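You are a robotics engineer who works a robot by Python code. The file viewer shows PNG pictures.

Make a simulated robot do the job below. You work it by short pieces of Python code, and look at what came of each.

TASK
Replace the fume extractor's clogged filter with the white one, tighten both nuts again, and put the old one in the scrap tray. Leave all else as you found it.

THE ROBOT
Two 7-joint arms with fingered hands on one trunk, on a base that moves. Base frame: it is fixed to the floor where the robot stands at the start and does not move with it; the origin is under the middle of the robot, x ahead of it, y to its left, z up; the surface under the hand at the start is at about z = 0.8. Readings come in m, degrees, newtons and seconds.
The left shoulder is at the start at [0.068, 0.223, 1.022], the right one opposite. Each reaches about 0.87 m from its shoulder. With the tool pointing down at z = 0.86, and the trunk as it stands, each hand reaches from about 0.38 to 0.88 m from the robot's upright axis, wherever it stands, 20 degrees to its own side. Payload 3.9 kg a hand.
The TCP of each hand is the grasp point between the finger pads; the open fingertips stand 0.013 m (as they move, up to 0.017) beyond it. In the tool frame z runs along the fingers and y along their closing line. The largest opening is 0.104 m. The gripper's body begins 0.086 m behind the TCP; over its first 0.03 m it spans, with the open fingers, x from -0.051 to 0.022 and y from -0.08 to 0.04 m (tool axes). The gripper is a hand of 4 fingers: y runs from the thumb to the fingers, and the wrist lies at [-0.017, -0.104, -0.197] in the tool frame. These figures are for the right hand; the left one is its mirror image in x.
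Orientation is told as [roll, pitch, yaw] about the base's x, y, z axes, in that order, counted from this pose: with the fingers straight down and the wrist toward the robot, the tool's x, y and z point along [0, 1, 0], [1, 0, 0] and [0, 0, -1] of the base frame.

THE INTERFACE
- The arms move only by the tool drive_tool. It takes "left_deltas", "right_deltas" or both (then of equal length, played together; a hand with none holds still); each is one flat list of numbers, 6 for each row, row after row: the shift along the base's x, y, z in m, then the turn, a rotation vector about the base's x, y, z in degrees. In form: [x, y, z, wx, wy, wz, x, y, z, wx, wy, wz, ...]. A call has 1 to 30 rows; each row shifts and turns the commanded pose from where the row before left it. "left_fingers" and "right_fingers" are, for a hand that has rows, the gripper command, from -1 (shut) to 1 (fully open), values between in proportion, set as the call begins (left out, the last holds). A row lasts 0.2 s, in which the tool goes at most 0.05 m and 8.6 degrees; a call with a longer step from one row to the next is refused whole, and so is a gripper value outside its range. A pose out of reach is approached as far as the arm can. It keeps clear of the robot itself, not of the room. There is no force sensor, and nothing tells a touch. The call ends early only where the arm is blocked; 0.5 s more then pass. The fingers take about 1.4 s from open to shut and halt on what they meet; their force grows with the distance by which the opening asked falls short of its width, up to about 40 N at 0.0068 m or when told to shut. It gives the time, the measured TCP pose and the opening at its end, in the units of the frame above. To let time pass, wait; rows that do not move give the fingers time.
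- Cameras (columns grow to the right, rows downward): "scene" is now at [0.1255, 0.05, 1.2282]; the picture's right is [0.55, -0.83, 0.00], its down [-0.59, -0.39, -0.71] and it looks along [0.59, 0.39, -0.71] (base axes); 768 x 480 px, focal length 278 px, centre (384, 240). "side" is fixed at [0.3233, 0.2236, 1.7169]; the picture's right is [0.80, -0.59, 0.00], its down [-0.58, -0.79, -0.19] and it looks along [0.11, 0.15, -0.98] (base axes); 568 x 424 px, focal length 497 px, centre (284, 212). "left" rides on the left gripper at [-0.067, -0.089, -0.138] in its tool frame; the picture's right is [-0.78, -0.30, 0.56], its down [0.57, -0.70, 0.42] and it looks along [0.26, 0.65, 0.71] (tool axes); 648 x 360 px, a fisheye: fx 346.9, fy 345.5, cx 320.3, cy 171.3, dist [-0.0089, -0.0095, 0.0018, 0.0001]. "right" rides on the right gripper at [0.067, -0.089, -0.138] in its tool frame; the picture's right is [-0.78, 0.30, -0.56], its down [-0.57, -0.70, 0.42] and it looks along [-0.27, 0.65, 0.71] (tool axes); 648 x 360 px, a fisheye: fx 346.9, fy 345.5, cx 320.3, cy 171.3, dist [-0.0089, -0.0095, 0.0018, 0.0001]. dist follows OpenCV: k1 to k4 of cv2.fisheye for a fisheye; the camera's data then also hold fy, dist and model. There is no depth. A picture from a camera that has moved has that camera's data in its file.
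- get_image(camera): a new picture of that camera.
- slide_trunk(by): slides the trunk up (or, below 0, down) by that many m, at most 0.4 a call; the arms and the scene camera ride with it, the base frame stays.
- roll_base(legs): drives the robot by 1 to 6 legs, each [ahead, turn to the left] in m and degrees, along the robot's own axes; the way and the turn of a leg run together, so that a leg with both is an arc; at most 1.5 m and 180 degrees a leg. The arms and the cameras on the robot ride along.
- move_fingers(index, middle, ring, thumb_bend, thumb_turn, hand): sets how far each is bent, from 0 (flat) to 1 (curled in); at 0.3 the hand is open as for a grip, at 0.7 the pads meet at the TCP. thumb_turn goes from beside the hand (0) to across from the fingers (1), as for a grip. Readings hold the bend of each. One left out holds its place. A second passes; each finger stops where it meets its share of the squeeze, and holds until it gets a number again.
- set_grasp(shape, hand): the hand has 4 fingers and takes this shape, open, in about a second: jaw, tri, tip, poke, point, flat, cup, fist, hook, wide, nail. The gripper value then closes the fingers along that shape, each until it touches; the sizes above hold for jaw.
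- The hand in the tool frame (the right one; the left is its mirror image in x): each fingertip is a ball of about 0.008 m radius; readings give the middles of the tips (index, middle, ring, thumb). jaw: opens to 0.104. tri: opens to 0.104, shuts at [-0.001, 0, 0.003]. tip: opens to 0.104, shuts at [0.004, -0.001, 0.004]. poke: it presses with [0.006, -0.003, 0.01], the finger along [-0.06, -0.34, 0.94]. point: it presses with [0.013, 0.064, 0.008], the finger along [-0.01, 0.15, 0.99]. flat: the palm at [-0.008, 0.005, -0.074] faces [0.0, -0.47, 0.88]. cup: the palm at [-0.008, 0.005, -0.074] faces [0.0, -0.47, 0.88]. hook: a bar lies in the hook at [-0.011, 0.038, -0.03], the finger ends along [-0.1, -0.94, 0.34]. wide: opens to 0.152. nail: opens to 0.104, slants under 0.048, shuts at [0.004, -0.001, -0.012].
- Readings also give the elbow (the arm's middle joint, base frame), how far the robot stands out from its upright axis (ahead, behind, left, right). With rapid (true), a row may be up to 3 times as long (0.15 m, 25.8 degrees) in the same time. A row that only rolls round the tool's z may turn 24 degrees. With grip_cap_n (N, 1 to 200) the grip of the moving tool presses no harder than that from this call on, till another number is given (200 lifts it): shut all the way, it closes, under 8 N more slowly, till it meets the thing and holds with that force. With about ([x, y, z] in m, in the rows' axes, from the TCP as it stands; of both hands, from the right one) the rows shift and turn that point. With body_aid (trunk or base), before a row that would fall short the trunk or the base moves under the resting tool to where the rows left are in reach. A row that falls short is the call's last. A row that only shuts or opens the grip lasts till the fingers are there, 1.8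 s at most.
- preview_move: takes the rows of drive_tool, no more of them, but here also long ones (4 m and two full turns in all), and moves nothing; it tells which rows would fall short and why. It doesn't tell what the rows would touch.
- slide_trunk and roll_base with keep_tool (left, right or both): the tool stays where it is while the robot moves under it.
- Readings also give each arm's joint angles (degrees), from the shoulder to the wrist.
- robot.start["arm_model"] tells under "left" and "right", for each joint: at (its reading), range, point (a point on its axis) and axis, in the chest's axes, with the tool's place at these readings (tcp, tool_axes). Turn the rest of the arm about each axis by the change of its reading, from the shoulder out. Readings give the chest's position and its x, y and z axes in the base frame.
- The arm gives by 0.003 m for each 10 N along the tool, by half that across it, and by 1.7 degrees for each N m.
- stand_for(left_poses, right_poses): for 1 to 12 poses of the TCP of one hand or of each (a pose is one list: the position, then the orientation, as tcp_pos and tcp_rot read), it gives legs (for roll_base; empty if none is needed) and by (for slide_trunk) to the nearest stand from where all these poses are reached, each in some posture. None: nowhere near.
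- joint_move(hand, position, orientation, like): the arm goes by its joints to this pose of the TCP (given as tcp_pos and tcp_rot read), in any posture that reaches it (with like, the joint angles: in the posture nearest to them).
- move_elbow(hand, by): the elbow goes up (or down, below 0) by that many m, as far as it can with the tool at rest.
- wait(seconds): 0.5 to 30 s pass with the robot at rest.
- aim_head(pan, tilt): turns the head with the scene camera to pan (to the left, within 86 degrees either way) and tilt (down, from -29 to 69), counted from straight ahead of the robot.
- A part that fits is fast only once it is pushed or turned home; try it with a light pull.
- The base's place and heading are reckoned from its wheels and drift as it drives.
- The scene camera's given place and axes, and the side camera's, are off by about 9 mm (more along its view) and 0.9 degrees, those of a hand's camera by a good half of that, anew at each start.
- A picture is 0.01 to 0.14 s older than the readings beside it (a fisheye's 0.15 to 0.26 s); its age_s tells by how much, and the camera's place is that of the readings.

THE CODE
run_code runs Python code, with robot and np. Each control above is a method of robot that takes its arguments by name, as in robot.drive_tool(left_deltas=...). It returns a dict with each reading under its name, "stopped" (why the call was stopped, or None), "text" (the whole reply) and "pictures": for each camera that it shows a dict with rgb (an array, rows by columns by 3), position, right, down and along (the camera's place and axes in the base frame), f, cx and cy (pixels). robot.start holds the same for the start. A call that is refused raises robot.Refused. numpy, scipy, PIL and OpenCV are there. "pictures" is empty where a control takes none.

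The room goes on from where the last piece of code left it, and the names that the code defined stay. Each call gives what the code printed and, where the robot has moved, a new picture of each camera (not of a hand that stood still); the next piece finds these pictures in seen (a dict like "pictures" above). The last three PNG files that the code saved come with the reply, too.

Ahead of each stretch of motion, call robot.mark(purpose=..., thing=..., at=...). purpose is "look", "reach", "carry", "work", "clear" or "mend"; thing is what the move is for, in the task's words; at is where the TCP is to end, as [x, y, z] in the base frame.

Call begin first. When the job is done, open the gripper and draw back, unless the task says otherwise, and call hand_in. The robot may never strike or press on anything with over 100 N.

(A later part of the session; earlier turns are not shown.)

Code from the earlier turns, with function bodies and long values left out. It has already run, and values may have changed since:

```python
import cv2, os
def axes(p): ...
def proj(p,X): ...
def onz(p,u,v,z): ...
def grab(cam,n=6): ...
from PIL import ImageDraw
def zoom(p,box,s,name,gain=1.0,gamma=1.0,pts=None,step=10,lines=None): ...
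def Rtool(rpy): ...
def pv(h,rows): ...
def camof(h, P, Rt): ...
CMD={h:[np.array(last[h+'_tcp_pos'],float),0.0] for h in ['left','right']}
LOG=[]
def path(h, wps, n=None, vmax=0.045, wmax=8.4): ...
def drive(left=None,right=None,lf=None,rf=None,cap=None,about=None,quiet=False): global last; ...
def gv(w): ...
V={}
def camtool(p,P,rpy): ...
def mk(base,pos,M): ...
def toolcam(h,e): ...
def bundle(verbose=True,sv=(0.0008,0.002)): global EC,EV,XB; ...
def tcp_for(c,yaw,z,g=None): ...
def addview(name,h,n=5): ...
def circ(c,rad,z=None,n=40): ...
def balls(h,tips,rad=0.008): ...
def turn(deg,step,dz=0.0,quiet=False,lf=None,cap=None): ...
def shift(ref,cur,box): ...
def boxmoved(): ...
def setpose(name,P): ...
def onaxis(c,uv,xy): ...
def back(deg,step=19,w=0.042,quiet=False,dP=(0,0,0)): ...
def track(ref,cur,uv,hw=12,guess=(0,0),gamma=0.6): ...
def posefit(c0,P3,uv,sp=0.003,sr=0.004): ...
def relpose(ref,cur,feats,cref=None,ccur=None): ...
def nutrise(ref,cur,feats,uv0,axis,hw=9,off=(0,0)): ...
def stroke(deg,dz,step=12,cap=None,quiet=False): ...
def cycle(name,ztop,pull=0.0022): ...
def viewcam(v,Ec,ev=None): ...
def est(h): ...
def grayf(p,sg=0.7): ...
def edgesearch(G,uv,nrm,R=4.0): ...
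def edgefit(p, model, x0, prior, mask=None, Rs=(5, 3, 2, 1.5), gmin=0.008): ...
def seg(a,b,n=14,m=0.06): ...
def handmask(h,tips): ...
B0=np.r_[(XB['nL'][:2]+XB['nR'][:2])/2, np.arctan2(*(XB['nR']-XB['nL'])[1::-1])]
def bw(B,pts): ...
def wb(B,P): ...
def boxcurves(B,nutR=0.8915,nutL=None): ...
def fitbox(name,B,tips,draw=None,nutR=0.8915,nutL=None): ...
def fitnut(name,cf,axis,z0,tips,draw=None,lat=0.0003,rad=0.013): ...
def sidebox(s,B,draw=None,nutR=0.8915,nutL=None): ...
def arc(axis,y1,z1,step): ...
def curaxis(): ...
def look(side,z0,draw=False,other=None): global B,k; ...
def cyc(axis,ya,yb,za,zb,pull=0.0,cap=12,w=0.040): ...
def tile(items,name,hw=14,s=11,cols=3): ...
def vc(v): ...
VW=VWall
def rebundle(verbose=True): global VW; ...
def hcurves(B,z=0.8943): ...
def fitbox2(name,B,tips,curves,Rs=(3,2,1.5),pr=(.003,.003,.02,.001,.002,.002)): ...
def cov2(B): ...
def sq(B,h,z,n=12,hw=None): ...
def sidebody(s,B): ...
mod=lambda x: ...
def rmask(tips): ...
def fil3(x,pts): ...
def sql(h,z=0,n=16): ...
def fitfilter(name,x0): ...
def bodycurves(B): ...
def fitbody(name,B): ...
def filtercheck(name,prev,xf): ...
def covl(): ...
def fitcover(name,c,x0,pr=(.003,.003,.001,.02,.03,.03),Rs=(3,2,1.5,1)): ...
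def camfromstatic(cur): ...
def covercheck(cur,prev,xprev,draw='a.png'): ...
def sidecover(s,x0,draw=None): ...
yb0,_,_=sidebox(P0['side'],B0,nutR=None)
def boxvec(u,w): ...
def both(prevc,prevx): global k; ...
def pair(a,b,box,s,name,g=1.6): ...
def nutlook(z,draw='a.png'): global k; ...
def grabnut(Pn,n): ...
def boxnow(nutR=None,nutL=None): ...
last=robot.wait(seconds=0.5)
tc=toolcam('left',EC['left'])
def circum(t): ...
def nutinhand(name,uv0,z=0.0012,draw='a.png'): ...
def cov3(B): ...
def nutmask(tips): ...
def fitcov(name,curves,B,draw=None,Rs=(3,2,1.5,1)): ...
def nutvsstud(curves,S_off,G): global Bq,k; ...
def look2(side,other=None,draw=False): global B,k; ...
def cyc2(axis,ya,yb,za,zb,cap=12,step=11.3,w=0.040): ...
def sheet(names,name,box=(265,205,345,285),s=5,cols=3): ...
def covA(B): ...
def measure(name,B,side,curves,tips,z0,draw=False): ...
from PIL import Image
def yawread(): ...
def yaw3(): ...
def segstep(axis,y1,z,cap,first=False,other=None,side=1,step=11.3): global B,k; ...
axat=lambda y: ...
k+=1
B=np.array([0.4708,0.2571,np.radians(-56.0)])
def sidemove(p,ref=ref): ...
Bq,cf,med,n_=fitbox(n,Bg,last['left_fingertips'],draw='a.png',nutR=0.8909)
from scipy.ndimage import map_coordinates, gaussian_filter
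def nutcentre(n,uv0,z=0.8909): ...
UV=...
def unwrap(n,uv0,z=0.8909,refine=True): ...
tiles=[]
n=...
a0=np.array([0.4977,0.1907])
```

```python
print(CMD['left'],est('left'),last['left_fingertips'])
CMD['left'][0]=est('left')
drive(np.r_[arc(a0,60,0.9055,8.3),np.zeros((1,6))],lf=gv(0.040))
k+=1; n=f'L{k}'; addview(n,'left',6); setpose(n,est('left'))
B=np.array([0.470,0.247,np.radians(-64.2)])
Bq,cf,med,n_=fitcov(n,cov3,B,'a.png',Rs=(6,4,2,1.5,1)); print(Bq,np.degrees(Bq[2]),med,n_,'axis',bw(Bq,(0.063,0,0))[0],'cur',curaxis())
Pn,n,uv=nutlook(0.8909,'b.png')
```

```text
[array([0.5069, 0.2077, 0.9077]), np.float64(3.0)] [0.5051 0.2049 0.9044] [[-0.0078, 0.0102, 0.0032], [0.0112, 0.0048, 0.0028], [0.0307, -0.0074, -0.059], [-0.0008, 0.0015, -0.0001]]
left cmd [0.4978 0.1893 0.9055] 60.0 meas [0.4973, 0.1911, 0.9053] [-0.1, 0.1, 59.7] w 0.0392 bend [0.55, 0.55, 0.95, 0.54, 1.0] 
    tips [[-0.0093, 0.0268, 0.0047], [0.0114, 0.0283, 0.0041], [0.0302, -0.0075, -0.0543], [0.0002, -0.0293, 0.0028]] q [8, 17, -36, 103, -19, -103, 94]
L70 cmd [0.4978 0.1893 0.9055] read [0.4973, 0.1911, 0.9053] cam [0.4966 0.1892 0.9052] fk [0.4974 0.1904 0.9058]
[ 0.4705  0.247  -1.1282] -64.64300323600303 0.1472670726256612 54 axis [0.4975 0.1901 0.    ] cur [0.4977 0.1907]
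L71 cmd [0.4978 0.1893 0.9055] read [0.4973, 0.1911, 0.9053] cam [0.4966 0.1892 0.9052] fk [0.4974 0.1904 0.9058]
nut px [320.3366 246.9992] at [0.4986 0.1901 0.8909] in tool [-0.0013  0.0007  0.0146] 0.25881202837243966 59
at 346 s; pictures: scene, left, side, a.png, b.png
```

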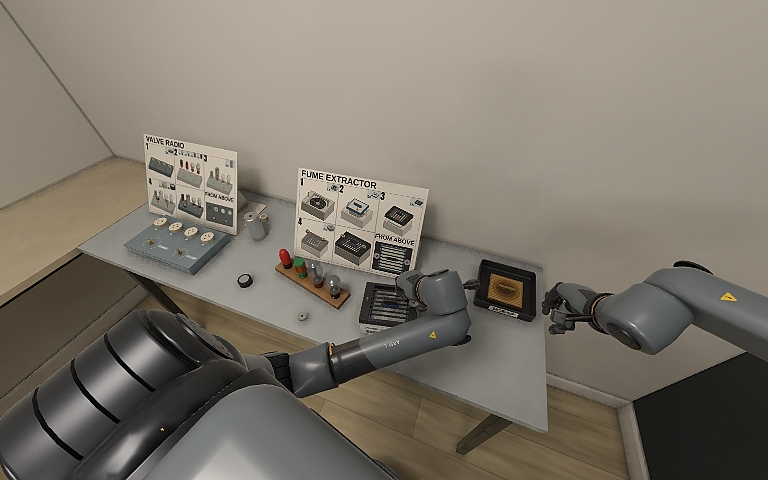

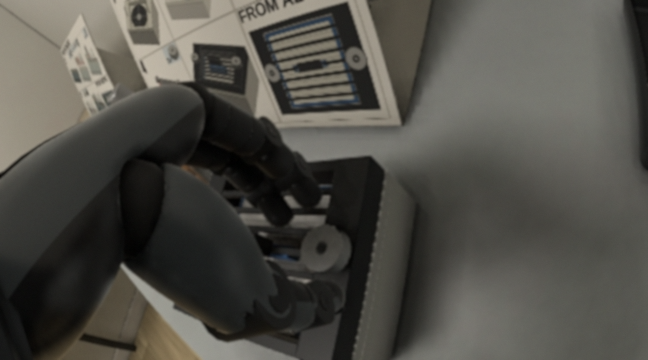

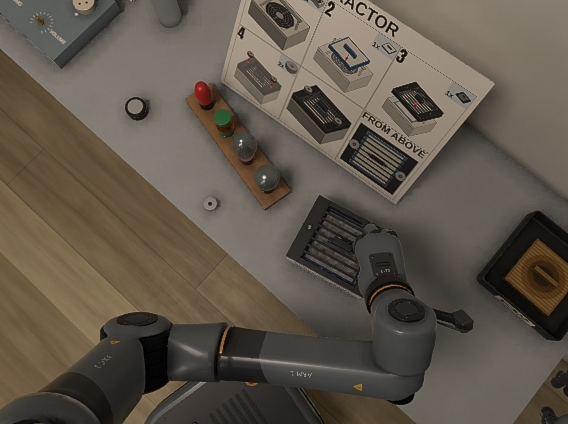

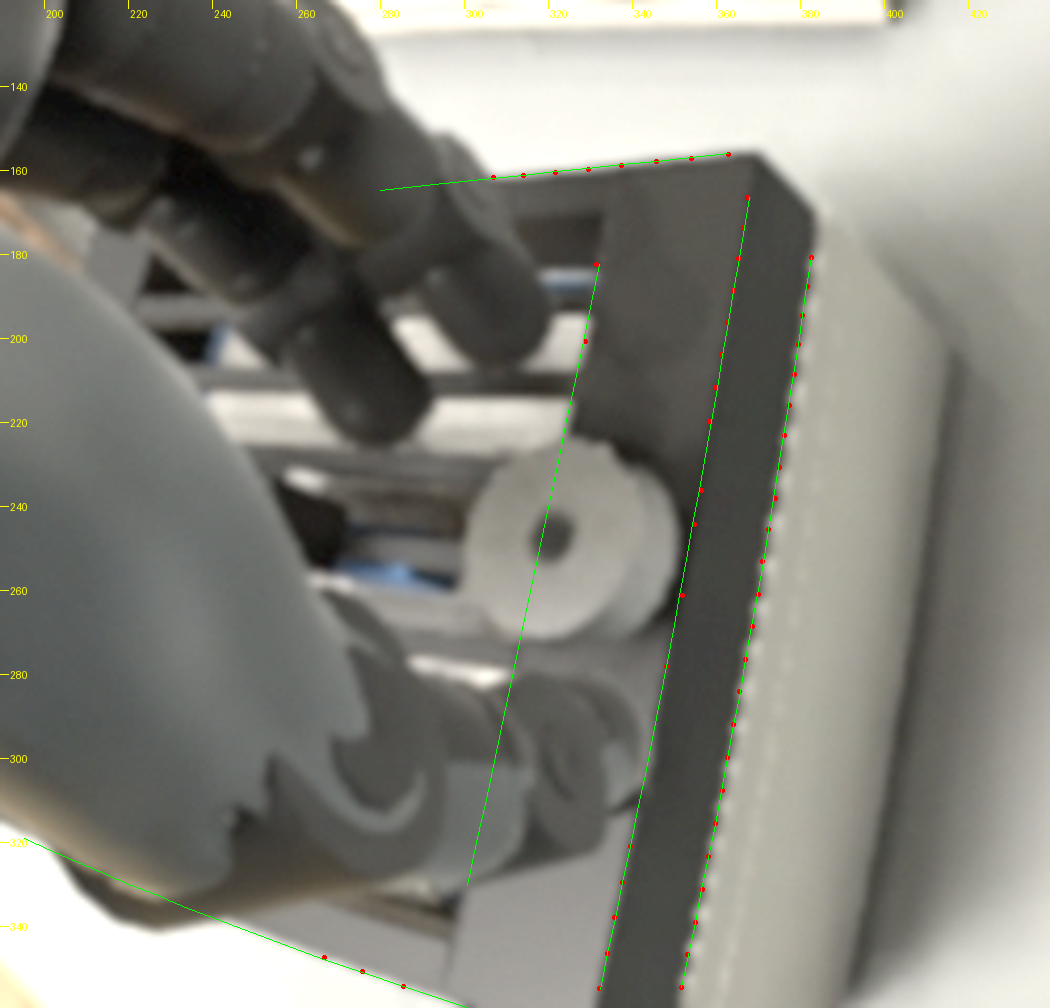

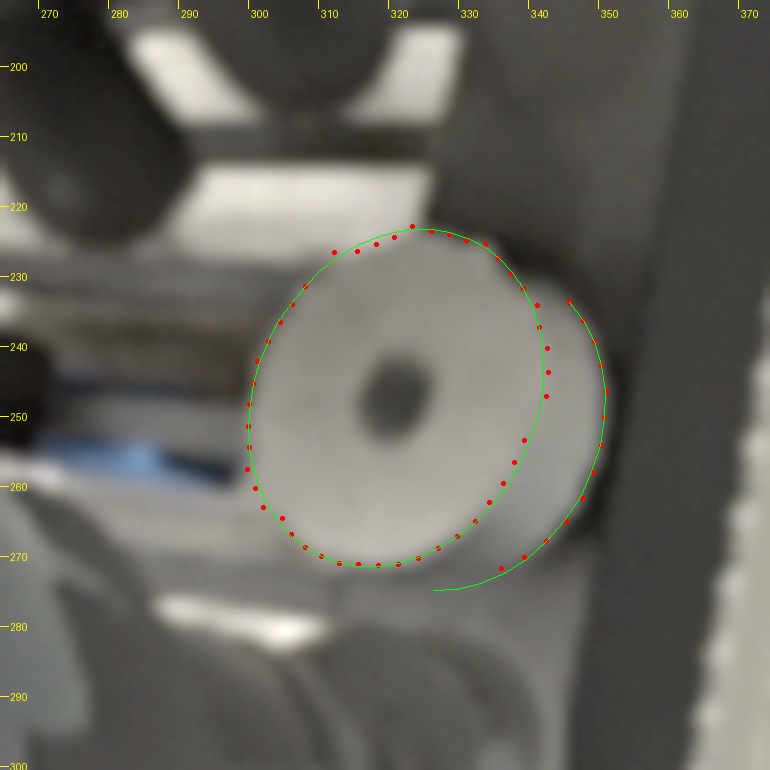

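```python
robot.mark(purpose='work',thing='right nut',at=[0.498,0.190,0.893])
B=Bq.copy()
d=Rtool([0,0,60])@np.array([-0.002,-0.0008,0])
drive([[d[0],d[1],-0.008,0,0,0],[0,0,-0.004,0,0,0]],lf=gv(0.038),quiet=True)
a0=curaxis().copy(); print(a0,est('left'))
axat=lambda y:a0
SEG=[]; ref=grab('side',4)
def sidemove(p,pts=((289,258),(317,198))):
    g=lambda q:cv2.GaussianBlur(q['rgb'].astype(np.float32).mean(2),(0,0),0.7)
    out=[]
    for (u,v) in pts:
        A=g(ref)[v-7:v+8,u-7:u+8]; I=g(p)[v-19:v+20,u-19:u+20]
        A=cv2.resize(A,None,fx=4,fy=4,interpolation=cv2.INTER_CUBIC); I=cv2.resize(I,None,fx=4,fy=4,interpolation=cv2.INTER_CUBIC)
        m=cv2.matchTemplate(I,A,cv2.TM_CCOEFF_NORMED); _,s,_,l=cv2.minMaxLoc(m); out.append(((l[0]-48)/4,(l[1]-48)/4,round(s,2)))
    return out
def holepx(n,uv0=(302,240)):
    I=cv2.GaussianBlur(V[n]['rgb'].astype(np.float32).mean(2),(0,0),3.0); u,v=[int(round(a)) for a in uv0]
    S=I[v-8:v+9,u-8:u+9]; j,i=np.unravel_index(S.argmin(),S.shape); return (u-8+i,v-8+j)
def knurl(names,zs=0.8909,file='a.png'):
    tiles=[]
    for n in names:
        uv=UV.get(n) or holepx(n); A,T=unwrap(n,uv,zs); H=T/gaussian_filter(T,(0,28))-1
        prof=H[10:34].mean(0); w=np.exp(-((A-A.mean()-8)/22)**2); a=np.sum(prof*w*np.exp(-2j*np.pi*A/15))/w.sum()
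        yaw=VW[n][2][1][2]; ph=np.angle(a)/2/np.pi*15
        print(n,'uv',uv,'yaw %.1f amp %.3f world phase %.1f hand phase %.1f'%(yaw,abs(a),ph,(ph+yaw+7.5)%15-7.5))
        im=Image.fromarray(np.clip(128+H*700,0,255).astype(np.uint8)).resize((1282,90)).convert('RGB'); ImageDraw.Draw(im).text((4,4),n,fill=(255,255,0)); tiles.append(np.array(im))
    Image.fromarray(np.vstack(tiles)).save(file)
first=True
for y in (37.5,15,-7.5):
    lag,ang,r=segstep(axat(y),y,CMD['left'][0][2],15,first=first,step=11.3); first=False
    sm=sidemove(V['S'+SEG[-1]]); print('    side',sm)
    moved=any(s>0.9 and np.hypot(a,b)>1.0 for a,b,s in sm)
    if r['stopped'] or moved or last['left_fingertips'][0][1]>0.019: break
sheet(SEG,'b.png'); knurl(['L57','L58','L59','L67','L68']+SEG)
```

```text
[0.499 0.189] [0.4982 0.1891 0.8934]
L72 cmd 37.5 lag [0. 0. 0.] box -65.9 [0.4712 0.2468] 0.09/18 dP [-1.3  3.2  0.4] w 0.0159 tips [-8.5 16.8  5.6] [10.8 12.1  2.8] [ -0.7 -18.    2.2]
    side [(0.0, 0.0, 1.0), (0.0, 0.0, 1.0)]
L73 cmd 15.0 lag [-0.1  0.  -0. ] box -64.6 [0.466  0.2463] 0.15/10 dP [-0.6  3.3  0.4] w 0.0159 tips [-8.5 16.8  5.6] [10.8 12.1  2.8] [ -1.6 -17.8   2.7]
    side [(0.0, -0.25, 1.0), (0.5, 0.0, 1.0)]
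L74 cmd -7.5 lag [0.  0.1 0.1] box -65.5 [0.471  0.2457] 0.95/12 dP [0.5 2.7 0.1] w 0.0153 tips [-8.5 16.8  5.6] [11.4  9.9  1.9] [  2.1 -17.1   1.9]
    side [(0.5, -0.75, 0.96), (2.0, 0.0, 1.0)]
L57 uv (303, 239) yaw 41.7 amp 0.016 world phase 4.8 hand phase 1.5
L58 uv (303, 240) yaw 19.7 amp 0.029 world phase -3.4 hand phase 1.3
L59 uv (302, 240) yaw -5.5 amp 0.049 world phase 7.0 hand phase 1.5
L67 uv (304, 238.5) yaw 39.8 amp 0.008 world phase -5.2 hand phase 4.6
L68 uv (305.5, 236.5) yaw 15.0 amp 0.048 world phase 3.2 hand phase 3.2
L72 uv (np.int64(306), np.int64(241)) yaw 37.5 amp 0.011 world phase -5.1 hand phase 2.4
L73 uv (np.int64(306), np.int64(242)) yaw 14.9 amp 0.042 world phase -6.7 hand phase -6.8
L74 uv (np.int64(294), np.int64(232)) yaw -7.5 amp 0.007 world phase -3.5 hand phase 4.0
at 350 s; pictures: scene, left, side, b.png, a.png
```

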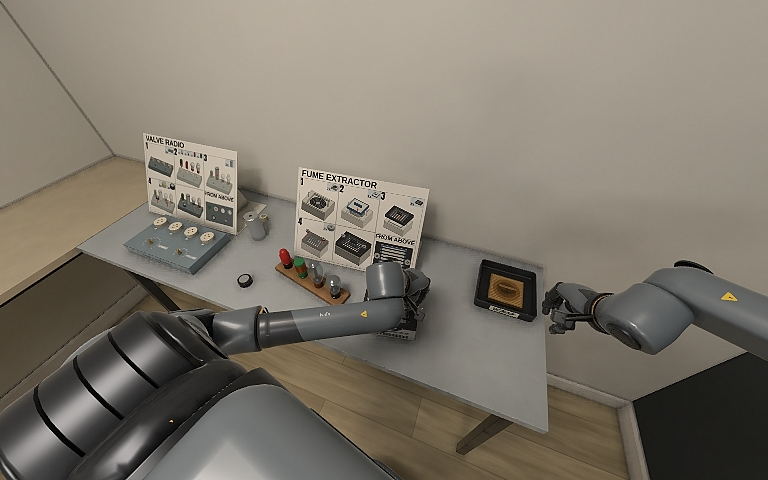

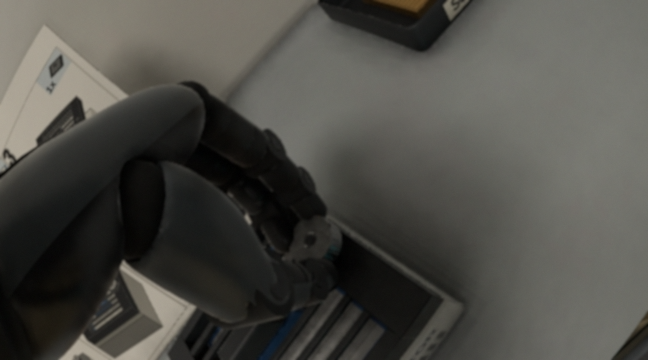

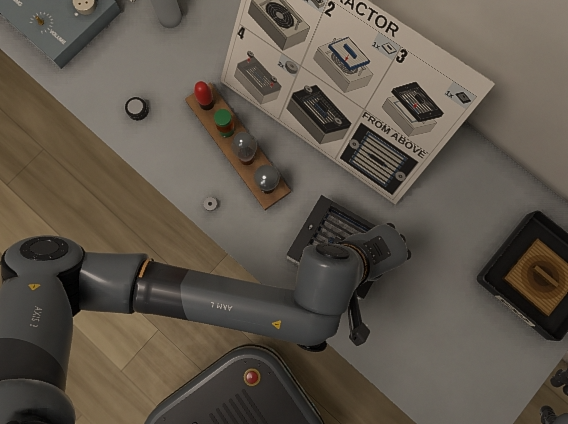

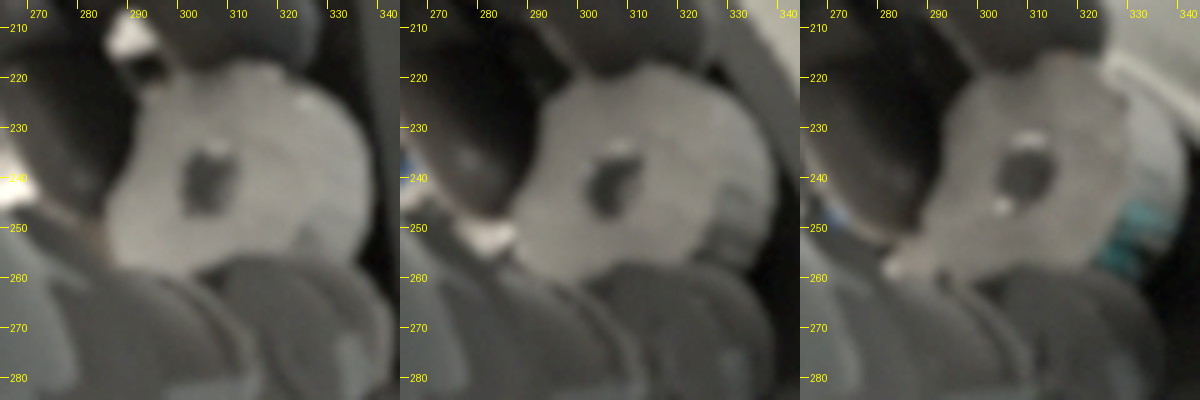

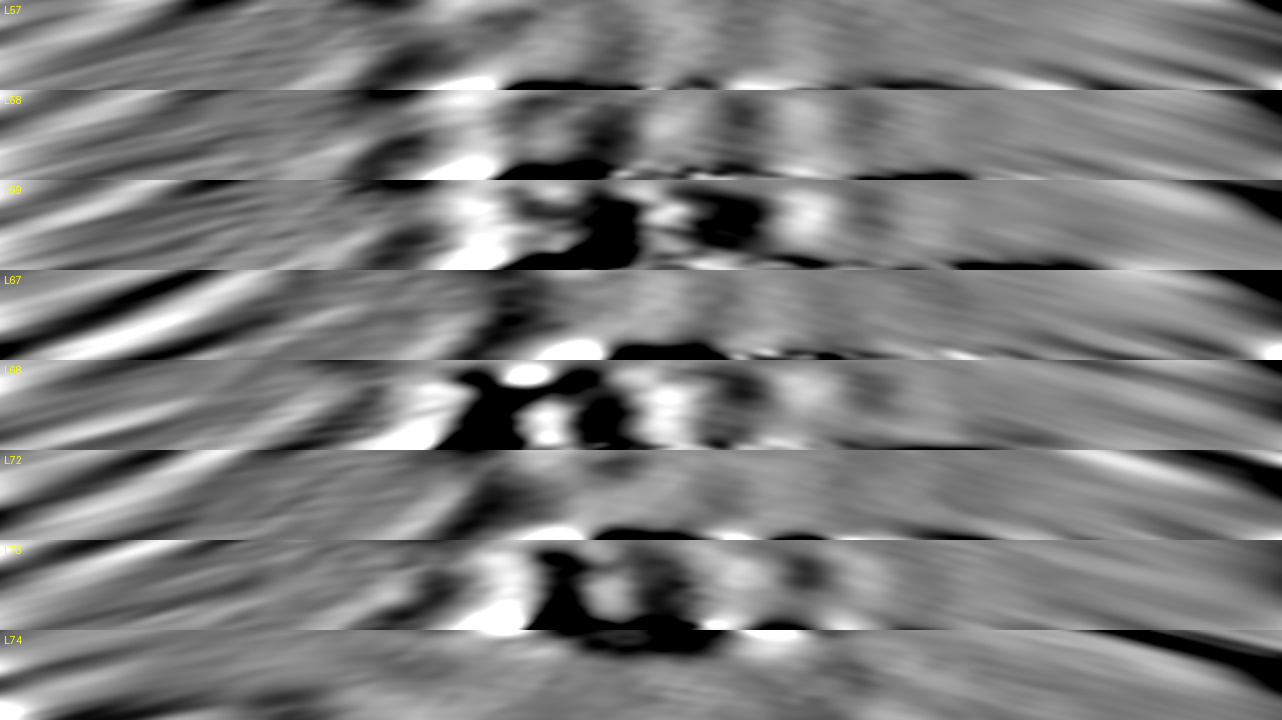

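```python
UV['L74']=(309.5,238.5); knurl(['L69','L72','L73','L74'])
robot.mark(purpose='clear',thing='right nut',at=[0.498,0.19,0.93])
drive([[0]*6,[0,0,0.002,0,0,0],[0,0,0.015,0,0,0]],lf=gv(0.042),quiet=True)
CMD['left'][0]=est('left'); print(CMD['left'])
robot.mark(purpose='reach',thing='left nut',at=[0.3311,0.4558,0.814])
P=CMD['left'][0]
rows=path('left',[(P+[-0.012,0.018,0.028],-16),((0.41,0.315,0.945),-66),((0.35,0.42,0.925),-104),(tcp_for((0.3311,0.4558),-120,0.875),-120,0.04),(tcp_for((0.3311,0.4558),-120,0.828),-120,0.025)])
print(len(rows)); print(pv('left',rows))
```

```text
L69 uv (335.5, 245.5) yaw 2.5 amp 0.069 world phase -3.6 hand phase -1.1
L72 uv (np.int64(306), np.int64(241)) yaw 37.5 amp 0.011 world phase -5.1 hand phase 2.4
L73 uv (np.int64(306), np.int64(242)) yaw 14.9 amp 0.042 world phase -6.7 hand phase -6.8
L74 uv (309.5, 238.5) yaw -7.5 amp 0.016 world phase 1.4 hand phase -6.1
[array([0.497 , 0.1899, 0.9111]), np.float64(-7.5)]
17
{'stopped': None, 'text': 'every row is in reach\nleft fingertips at the last pose, as now bent (base frame): [[0.309, 0.436, 0.824], [0.326, 0.426, 0.824], [0.361, 0.448, 0.882], [0.346, 0.483, 0.825]]', 'every row is in reach': '', 'left fingertips at the last pose, as now bent (base frame)': [[0.309, 0.436, 0.824], [0.326, 0.426, 0.824], [0.361, 0.448, 0.882], [0.346, 0.483, 0.825]], 'pictures': {}}
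at 353 s; pictures: scene, left, side, a.png
```

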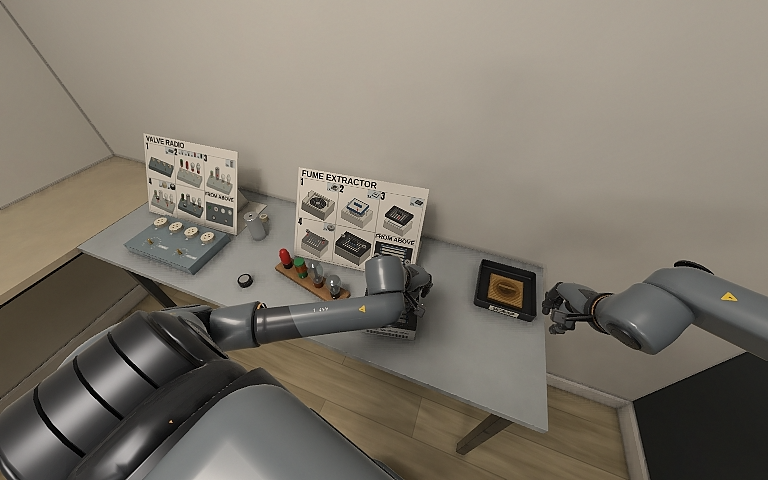

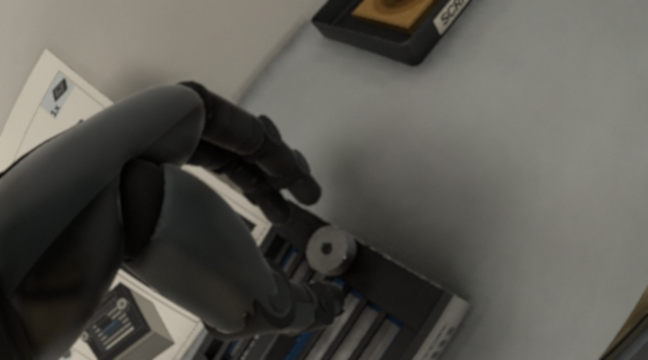

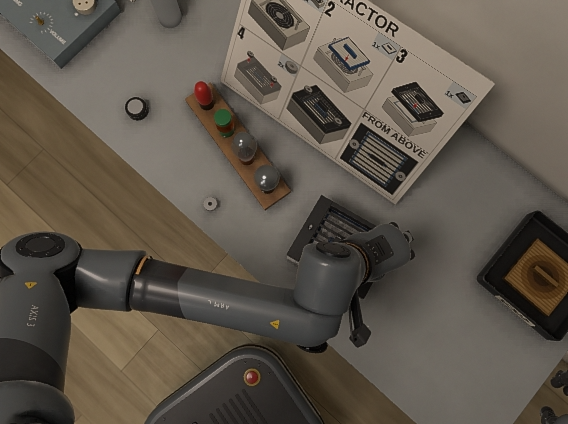

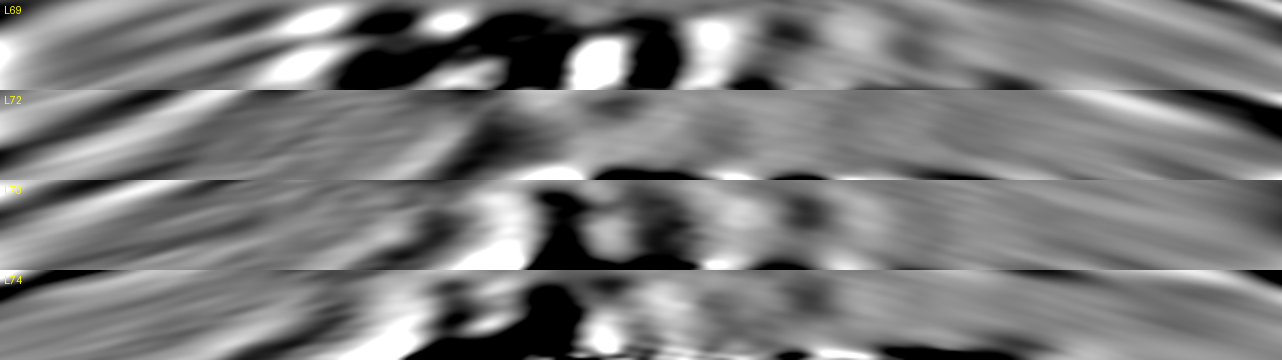

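```python
k+=1; n=f'L{k}'; addview(n,'left',12); setpose(n,est('left')); print(n)
TIPS={'L57':101,'L58':102,'L59':103,'L67':112,'L68':113,'L69':114}
TIPS={a:LOG[b]['left_fingertips'] for a,b in TIPS.items()}
for a,t in (('L72',37.5),('L73',14.9),('L74',-7.5)):
    TIPS[a]=[L for L in LOG[115:] if abs(L['left_tcp_rot'][2]-t)<0.3 and L['left_gripper_width']<0.02][0]['left_fingertips']
TIPS[n]=last['left_fingertips']; UV[n]=(326,248); UV['L72']=(305.5,240.5); UV['L73']=(306.5,241)
tiles=[]
for a in TIPS:
    c=viewcam(a,EC); P=onz(c,*UV[a],0.8909)
    x,md,nn=fitnut(a,c,P,0.8909,TIPS[a],draw='t.png',lat=0.002,rad=0.0127); uv=proj(c,x); print(a,UV[a],uv.round(1),round(x[2],4),round(md,2),nn)
    tiles.append(np.array(Image.open('t.png').crop((110,110,660,660)).resize((360,360))))
Image.fromarray(np.vstack([np.hstack(tiles[:5]),np.hstack(tiles[5:10])])).save('b.png')
zoom(V[n],(290,210,370,290),12,'c.png',2.2,0.8,step=5)
knurl(['L68','L69','L72','L73','L74',n])
```

```text
L75 cmd [0.497  0.1899 0.9111] read [0.4966, 0.1893, 0.9117] cam [0.4962 0.1897 0.9107] fk [0.4982 0.1907 0.9108]
L75
L57 (303, 239) [303.3 239.1] 0.8919 0.19 12
L58 (303, 240) [301.6 240.8] 0.895 0.15 16
L59 (302, 240) [301.8 240.4] 0.8921 0.33 14
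L67 (304, 238.5) [303.  237.8] 0.8927 0.19 11
L68 (305.5, 236.5) [306.2 236.9] 0.8904 0.23 19
L69 (335.5, 245.5) [335.9 246.5] 0.8911 0.48 47
L72 (305.5, 240.5) [307.  240.5] 0.8905 0.33 11
L73 (306.5, 241) [306.8 241.6] 0.8916 0.24 12
L74 (309.5, 238.5) [308.9 239.2] 0.8922 0.34 22
L75 (326, 248) [325.6 248. ] 0.8934 0.3 62
L68 uv (305.5, 236.5) yaw 15.0 amp 0.048 world phase 3.2 hand phase 3.2
L69 uv (335.5, 245.5) yaw 2.5 amp 0.069 world phase -3.6 hand phase -1.1
L72 uv (305.5, 240.5) yaw 37.5 amp 0.012 world phase -4.5 hand phase 3.0
L73 uv (306.5, 241) yaw 14.9 amp 0.040 world phase -4.2 hand phase -4.3
L74 uv (309.5, 238.5) yaw -7.5 amp 0.016 world phase 1.4 hand phase -6.1
L75 uv (326, 248) yaw -7.7 amp 0.014 world phase -0.1 hand phase 7.2
at 353 s; pictures: b.png, c.png, a.png
```

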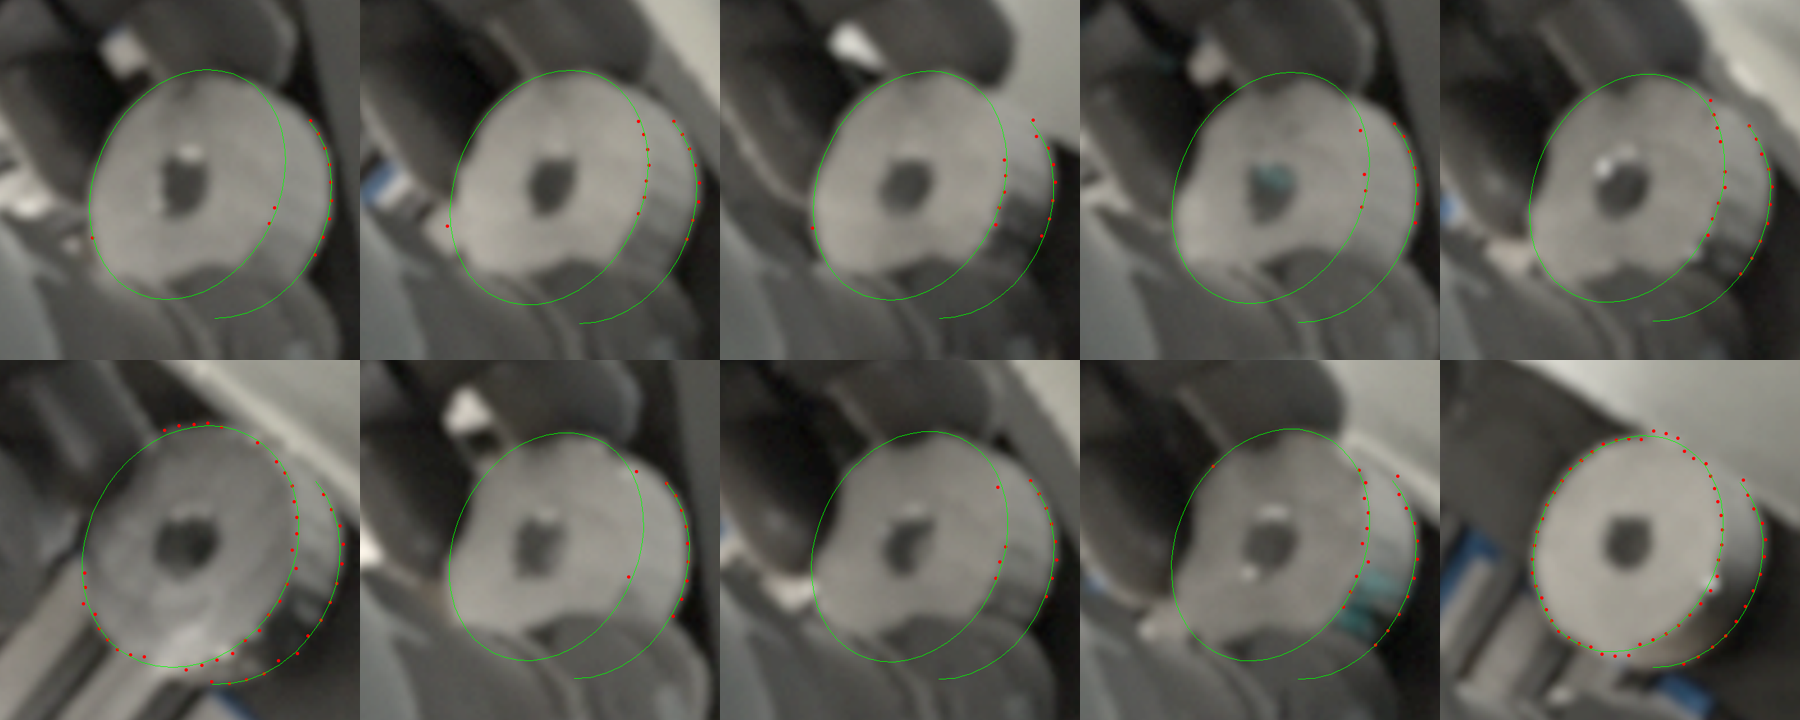

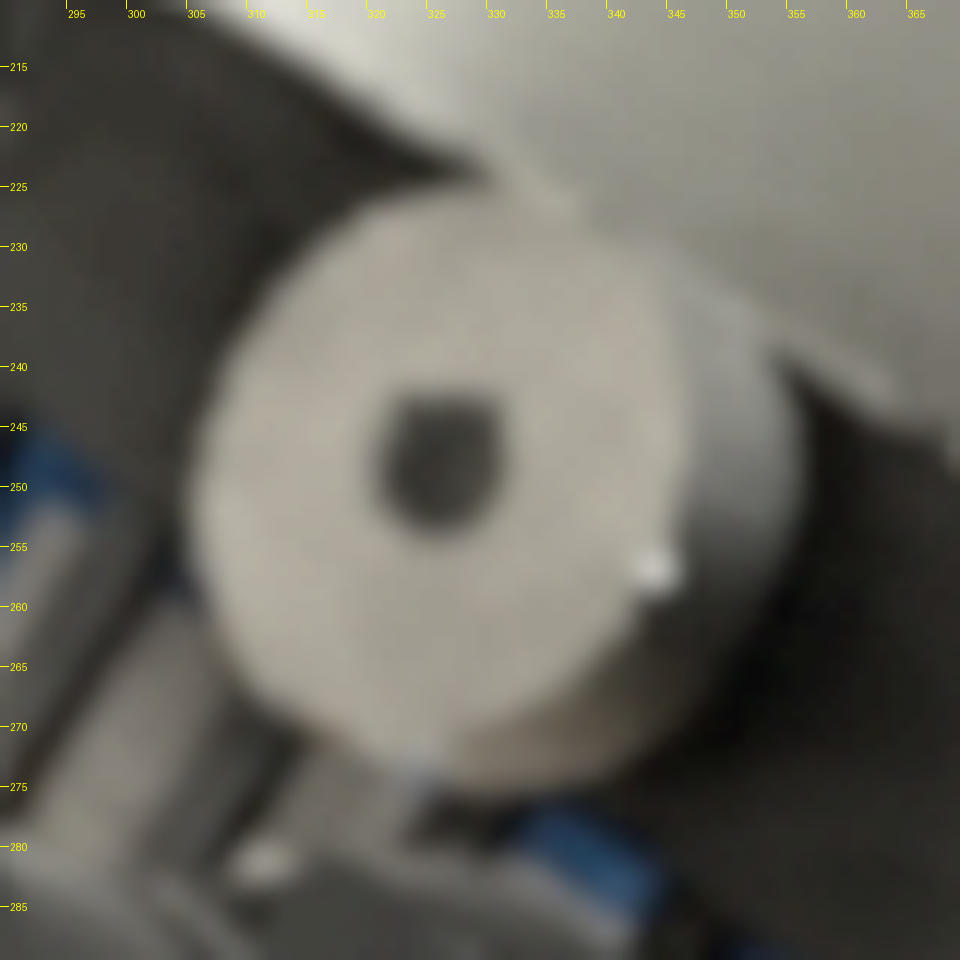

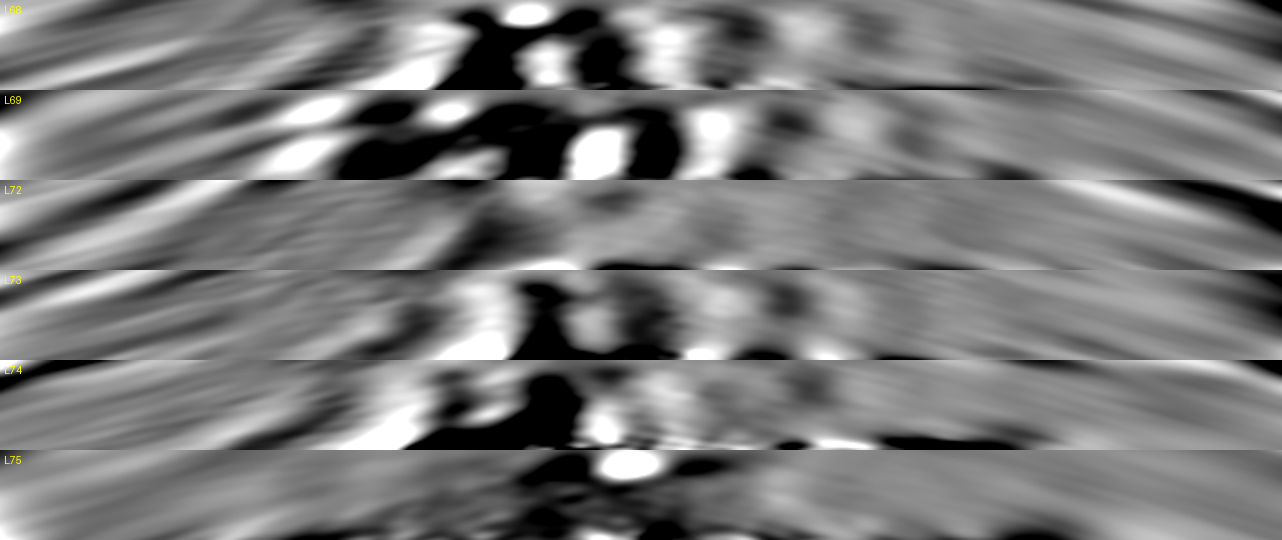

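```python
rows=path('left',[(P+[-0.012,0.018,0.028],-16),((0.41,0.315,0.945),-66),((0.35,0.42,0.925),-104),(tcp_for((0.3311,0.4558),-120,0.875),-120,0.04),(tcp_for((0.3311,0.4558),-120,0.828),-120,0.025)]) if False else None
P=CMD['left'][0]
rows=path('left',[(P+[-0.012,0.018,0.028],-16),((0.41,0.315,0.945),-66),((0.35,0.42,0.925),-104),(tcp_for((0.3311,0.4558),-120,0.875),-120,0.04),(tcp_for((0.3311,0.4558),-120,0.828),-120,0.025)])
drive(np.r_[rows,np.zeros((1,6))],lf=gv(0.042))
Pn,n,uv=nutlook(0.8125)
Bs=None
try:
    B=np.array([0.4712,0.2462,np.radians(-66)])
    s=grab('side',8); V['side_b']=s
    Bq,med,nn=sidebox(s,B+yb0-B0,'b.png',nutR=0.8915,nutL=None); Bs=B0+Bq-yb0; print(Bs,np.degrees(Bs[2]),med,nn)
except Exception as e: print(e)
```

```text
left cmd [0.331  0.4572 0.828 ] -120.0 meas [0.3297, 0.456, 0.8269] [-0.1, -0.1, -120.3] w 0.0418 bend [0.54, 0.54, 0.95, 0.54, 1.0] 
    tips [[-0.0091, 0.0286, 0.0042], [0.0105, 0.0288, 0.0045], [0.0297, -0.0073, -0.0533], [-0.0002, -0.0298, 0.0035]] q [3, 73, -30, 87, 106, -81, -124]
L76 cmd [0.331  0.4572 0.828 ] read [0.3297, 0.456, 0.8269] cam [0.3293 0.4556 0.8266] fk [0.3309 0.4566 0.8264]
nut px [317.0871 249.149 ] at [0.3303 0.4554 0.8125] in tool [0.0006 0.0004 0.0142] 0.4754160380419969 61
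[ 0.4718  0.2447 -1.1519] -66.00122479883515 0.39411618393033204 104
at 356 s; pictures: scene, left, side, a.png, b.png
```

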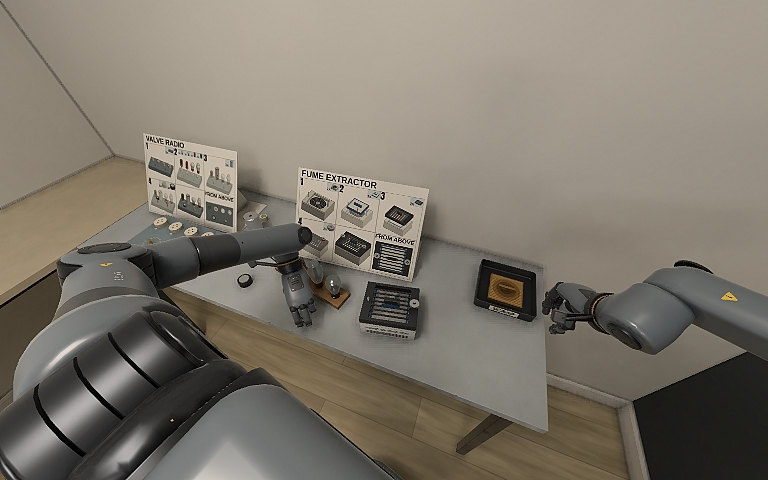

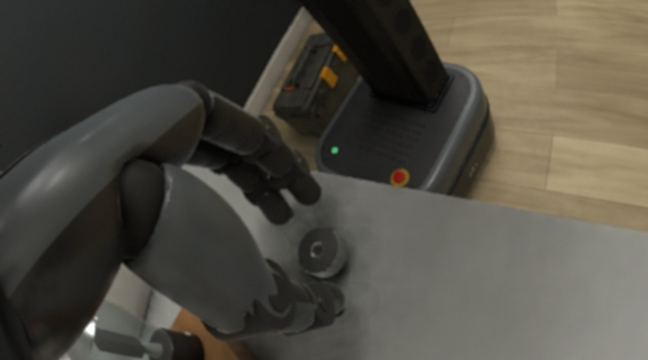

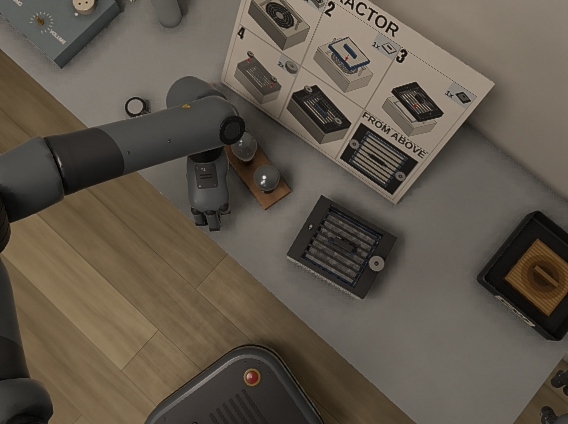

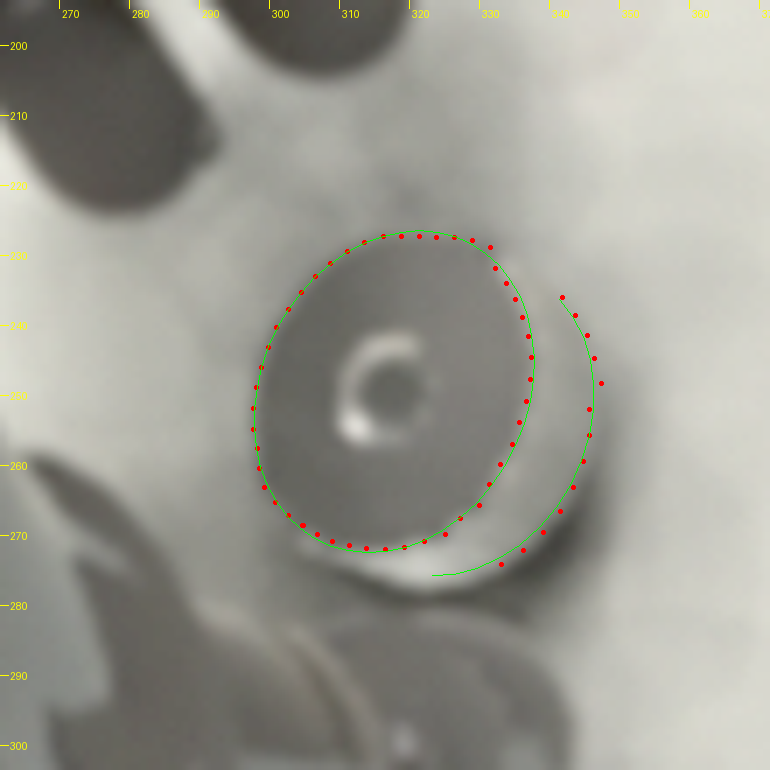

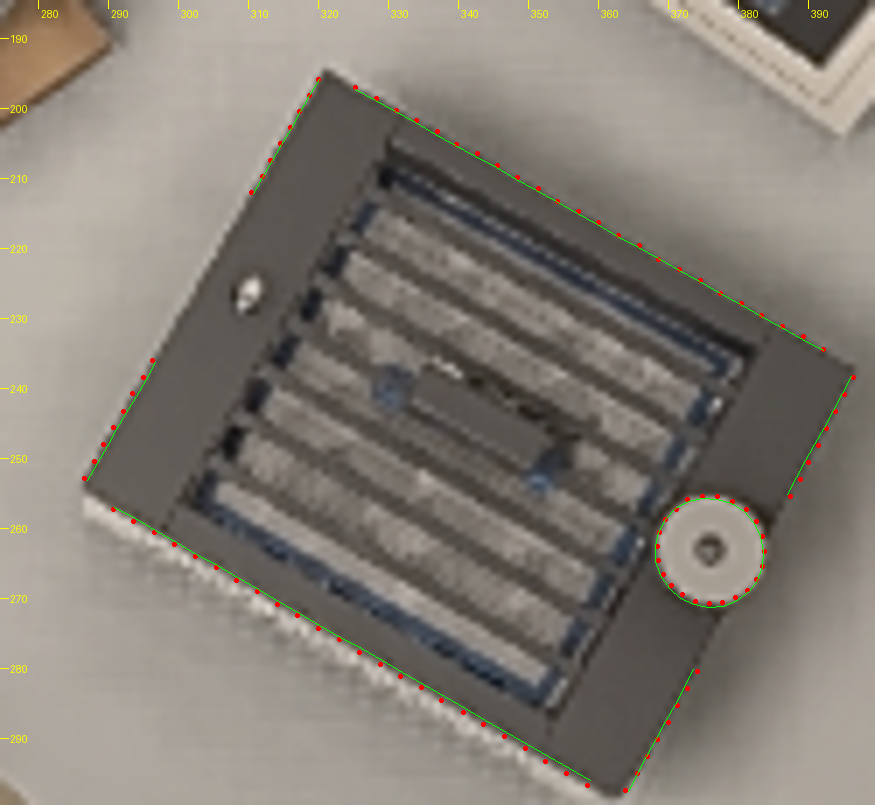

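```python
B=Bs.copy(); print('left stud',bw(B,(-0.063,0,0.8886)))
res=grabnut(Pn,n)
print(circum(last['left_fingertips']))
```

```text
left stud [[0.4462 0.3023 0.8886]]
left cmd [0.3314 0.4582 0.8154] -120.0 meas [0.3307, 0.4568, 0.8138] [-0.1, -0.1, -120.2] w 0.0373 bend [0.56, 0.55, 0.95, 0.55, 1.0] 
    tips [[-0.0097, 0.0253, 0.0039], [0.0106, 0.0274, 0.0041], [0.0297, -0.0073, -0.0533], [-0.0007, -0.0266, 0.0028]] q [4, 71, -31, 84, 105, -81, -125]
L77 cmd [0.3314 0.4582 0.8154] read [0.3307, 0.4568, 0.8138] cam [0.3306 0.4562 0.8145] fk [0.3309 0.458  0.8147]
nut px [304.7808 241.8923] at [0.3302 0.4572 0.8125] in tool [-0.0006  0.0001  0.0019] 0.46887347334947393 57
left cmd [0.3314 0.4582 0.8154] -120.0 meas [0.3307, 0.4569, 0.8139] [-0.1, 0.0, -120.2] w 0.0159 bend [0.64, 0.64, 0.99, 0.63, 1.0] 
    tips [[-0.0079, 0.0148, 0.005], [0.0105, 0.0158, 0.0035], [0.0297, -0.0073, -0.0599], [0.0014, -0.0172, 0.0038]] q [4, 71, -31, 84, 105, -81, -125]
L78 cmd [0.3314 0.4582 0.8154] read [0.3307, 0.4569, 0.8139] cam [0.3306 0.4565 0.8146] fk [0.3317 0.4582 0.8151]
nut px [302.4911 238.579 ] at [0.3299 0.4549 0.8125] in tool [0.0002 0.0026 0.002 ] 0.34251336450101405 15
[0.0021 0.0004]
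at 359 s; pictures: scene, left, side, b.png, a.png
```

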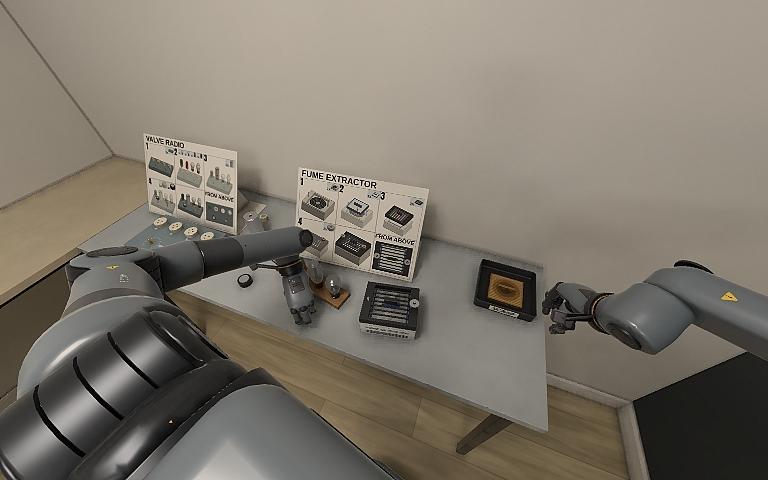

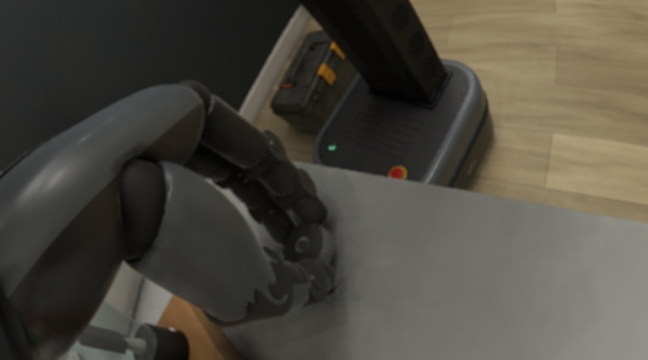

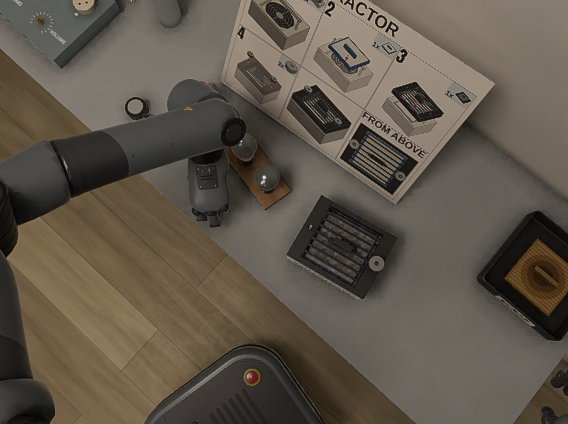

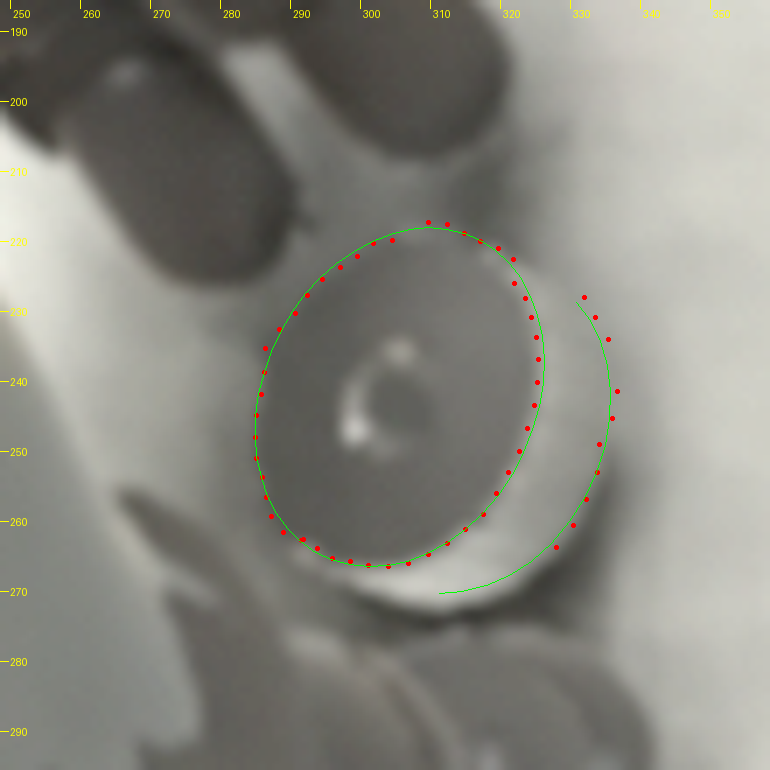

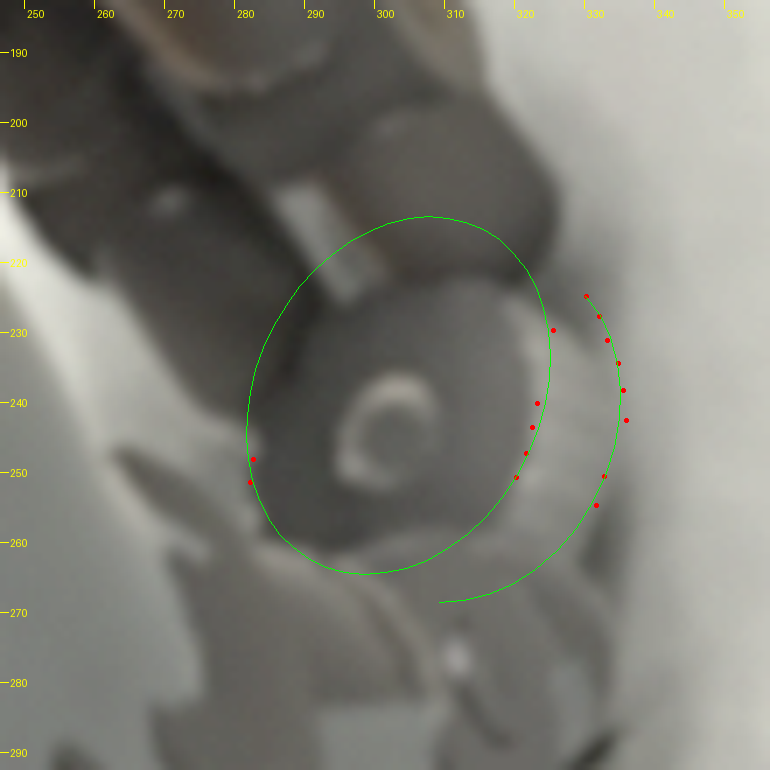

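```python
G=nutinhand('L78',(302,244),0.0016,'b.png')
S=bw(B,(-0.063,0,0.8886))[0]
robot.mark(purpose='carry',thing='left nut',at=[float(S[0]),float(S[1]),0.896])
P=CMD['left'][0]
rows=path('left',[(P+[0,0,0.02],-120,0.01),((0.333,0.452,0.90),-104,0.035),((0.36,0.40,0.945),-46),((0.42,0.33,0.945),25),(tcp_for(S,75,0.928,np.r_[G[:2],0]),75)])
print(len(rows),pv('left',rows)['text'][:200])
drive(np.r_[rows,np.zeros((2,6))],lf=-1,cap=12)
k+=1; n=f'L{k}'; addview(n,'left',8); setpose(n,est('left'))
c=viewcam(n,EC)
zoom(V[n],(160,100,520,360),3.6,'a.png',2.0,0.7,lines=[proj(c,l) for l in boxcurves(B,0.8909,None)],pts=proj(c,np.array([S,S-[0,0,0.011]])),step=20)
G=nutinhand(n,proj(tc,G),0.0016,'c.png')
```

```text
in hand [0.0015 0.0005] [301.0007 243.2077] 0.5029232945621034 36
26 every row is in reach
left fingertips at the last pose, as now bent (base frame): [[0.46, 0.313, 0.923], [0.442, 0.319, 0.924], [0.417, 0.302, 0.988], [0.443, 0.284, 0.925]]
left cmd [0.4475 0.3014 0.928 ] 75.0 meas [0.4492, 0.3007, 0.9295] [-0.1, -0.1, 74.4] w 0.0152 bend [0.64, 0.64, 1.0, 0.63, 1.0] 
    tips [[-0.0078, 0.0152, 0.0041], [0.0106, 0.0149, 0.0042], [0.0301, -0.0033, -0.0641], [0.0002, -0.0184, 0.0031]] q [-4, 10, -18, 112, -29, -104, 85]
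L79 cmd [0.4475 0.3014 0.928 ] read [0.4492, 0.3007, 0.9295] cam [0.4483 0.2984 0.9269] fk [0.4493 0.2996 0.9283]
in hand [ 0.0016 -0.0004] [301.341  244.6928] 0.6376329224269044 34
at 366 s; pictures: scene, left, side, b.png, a.png, c.png
```

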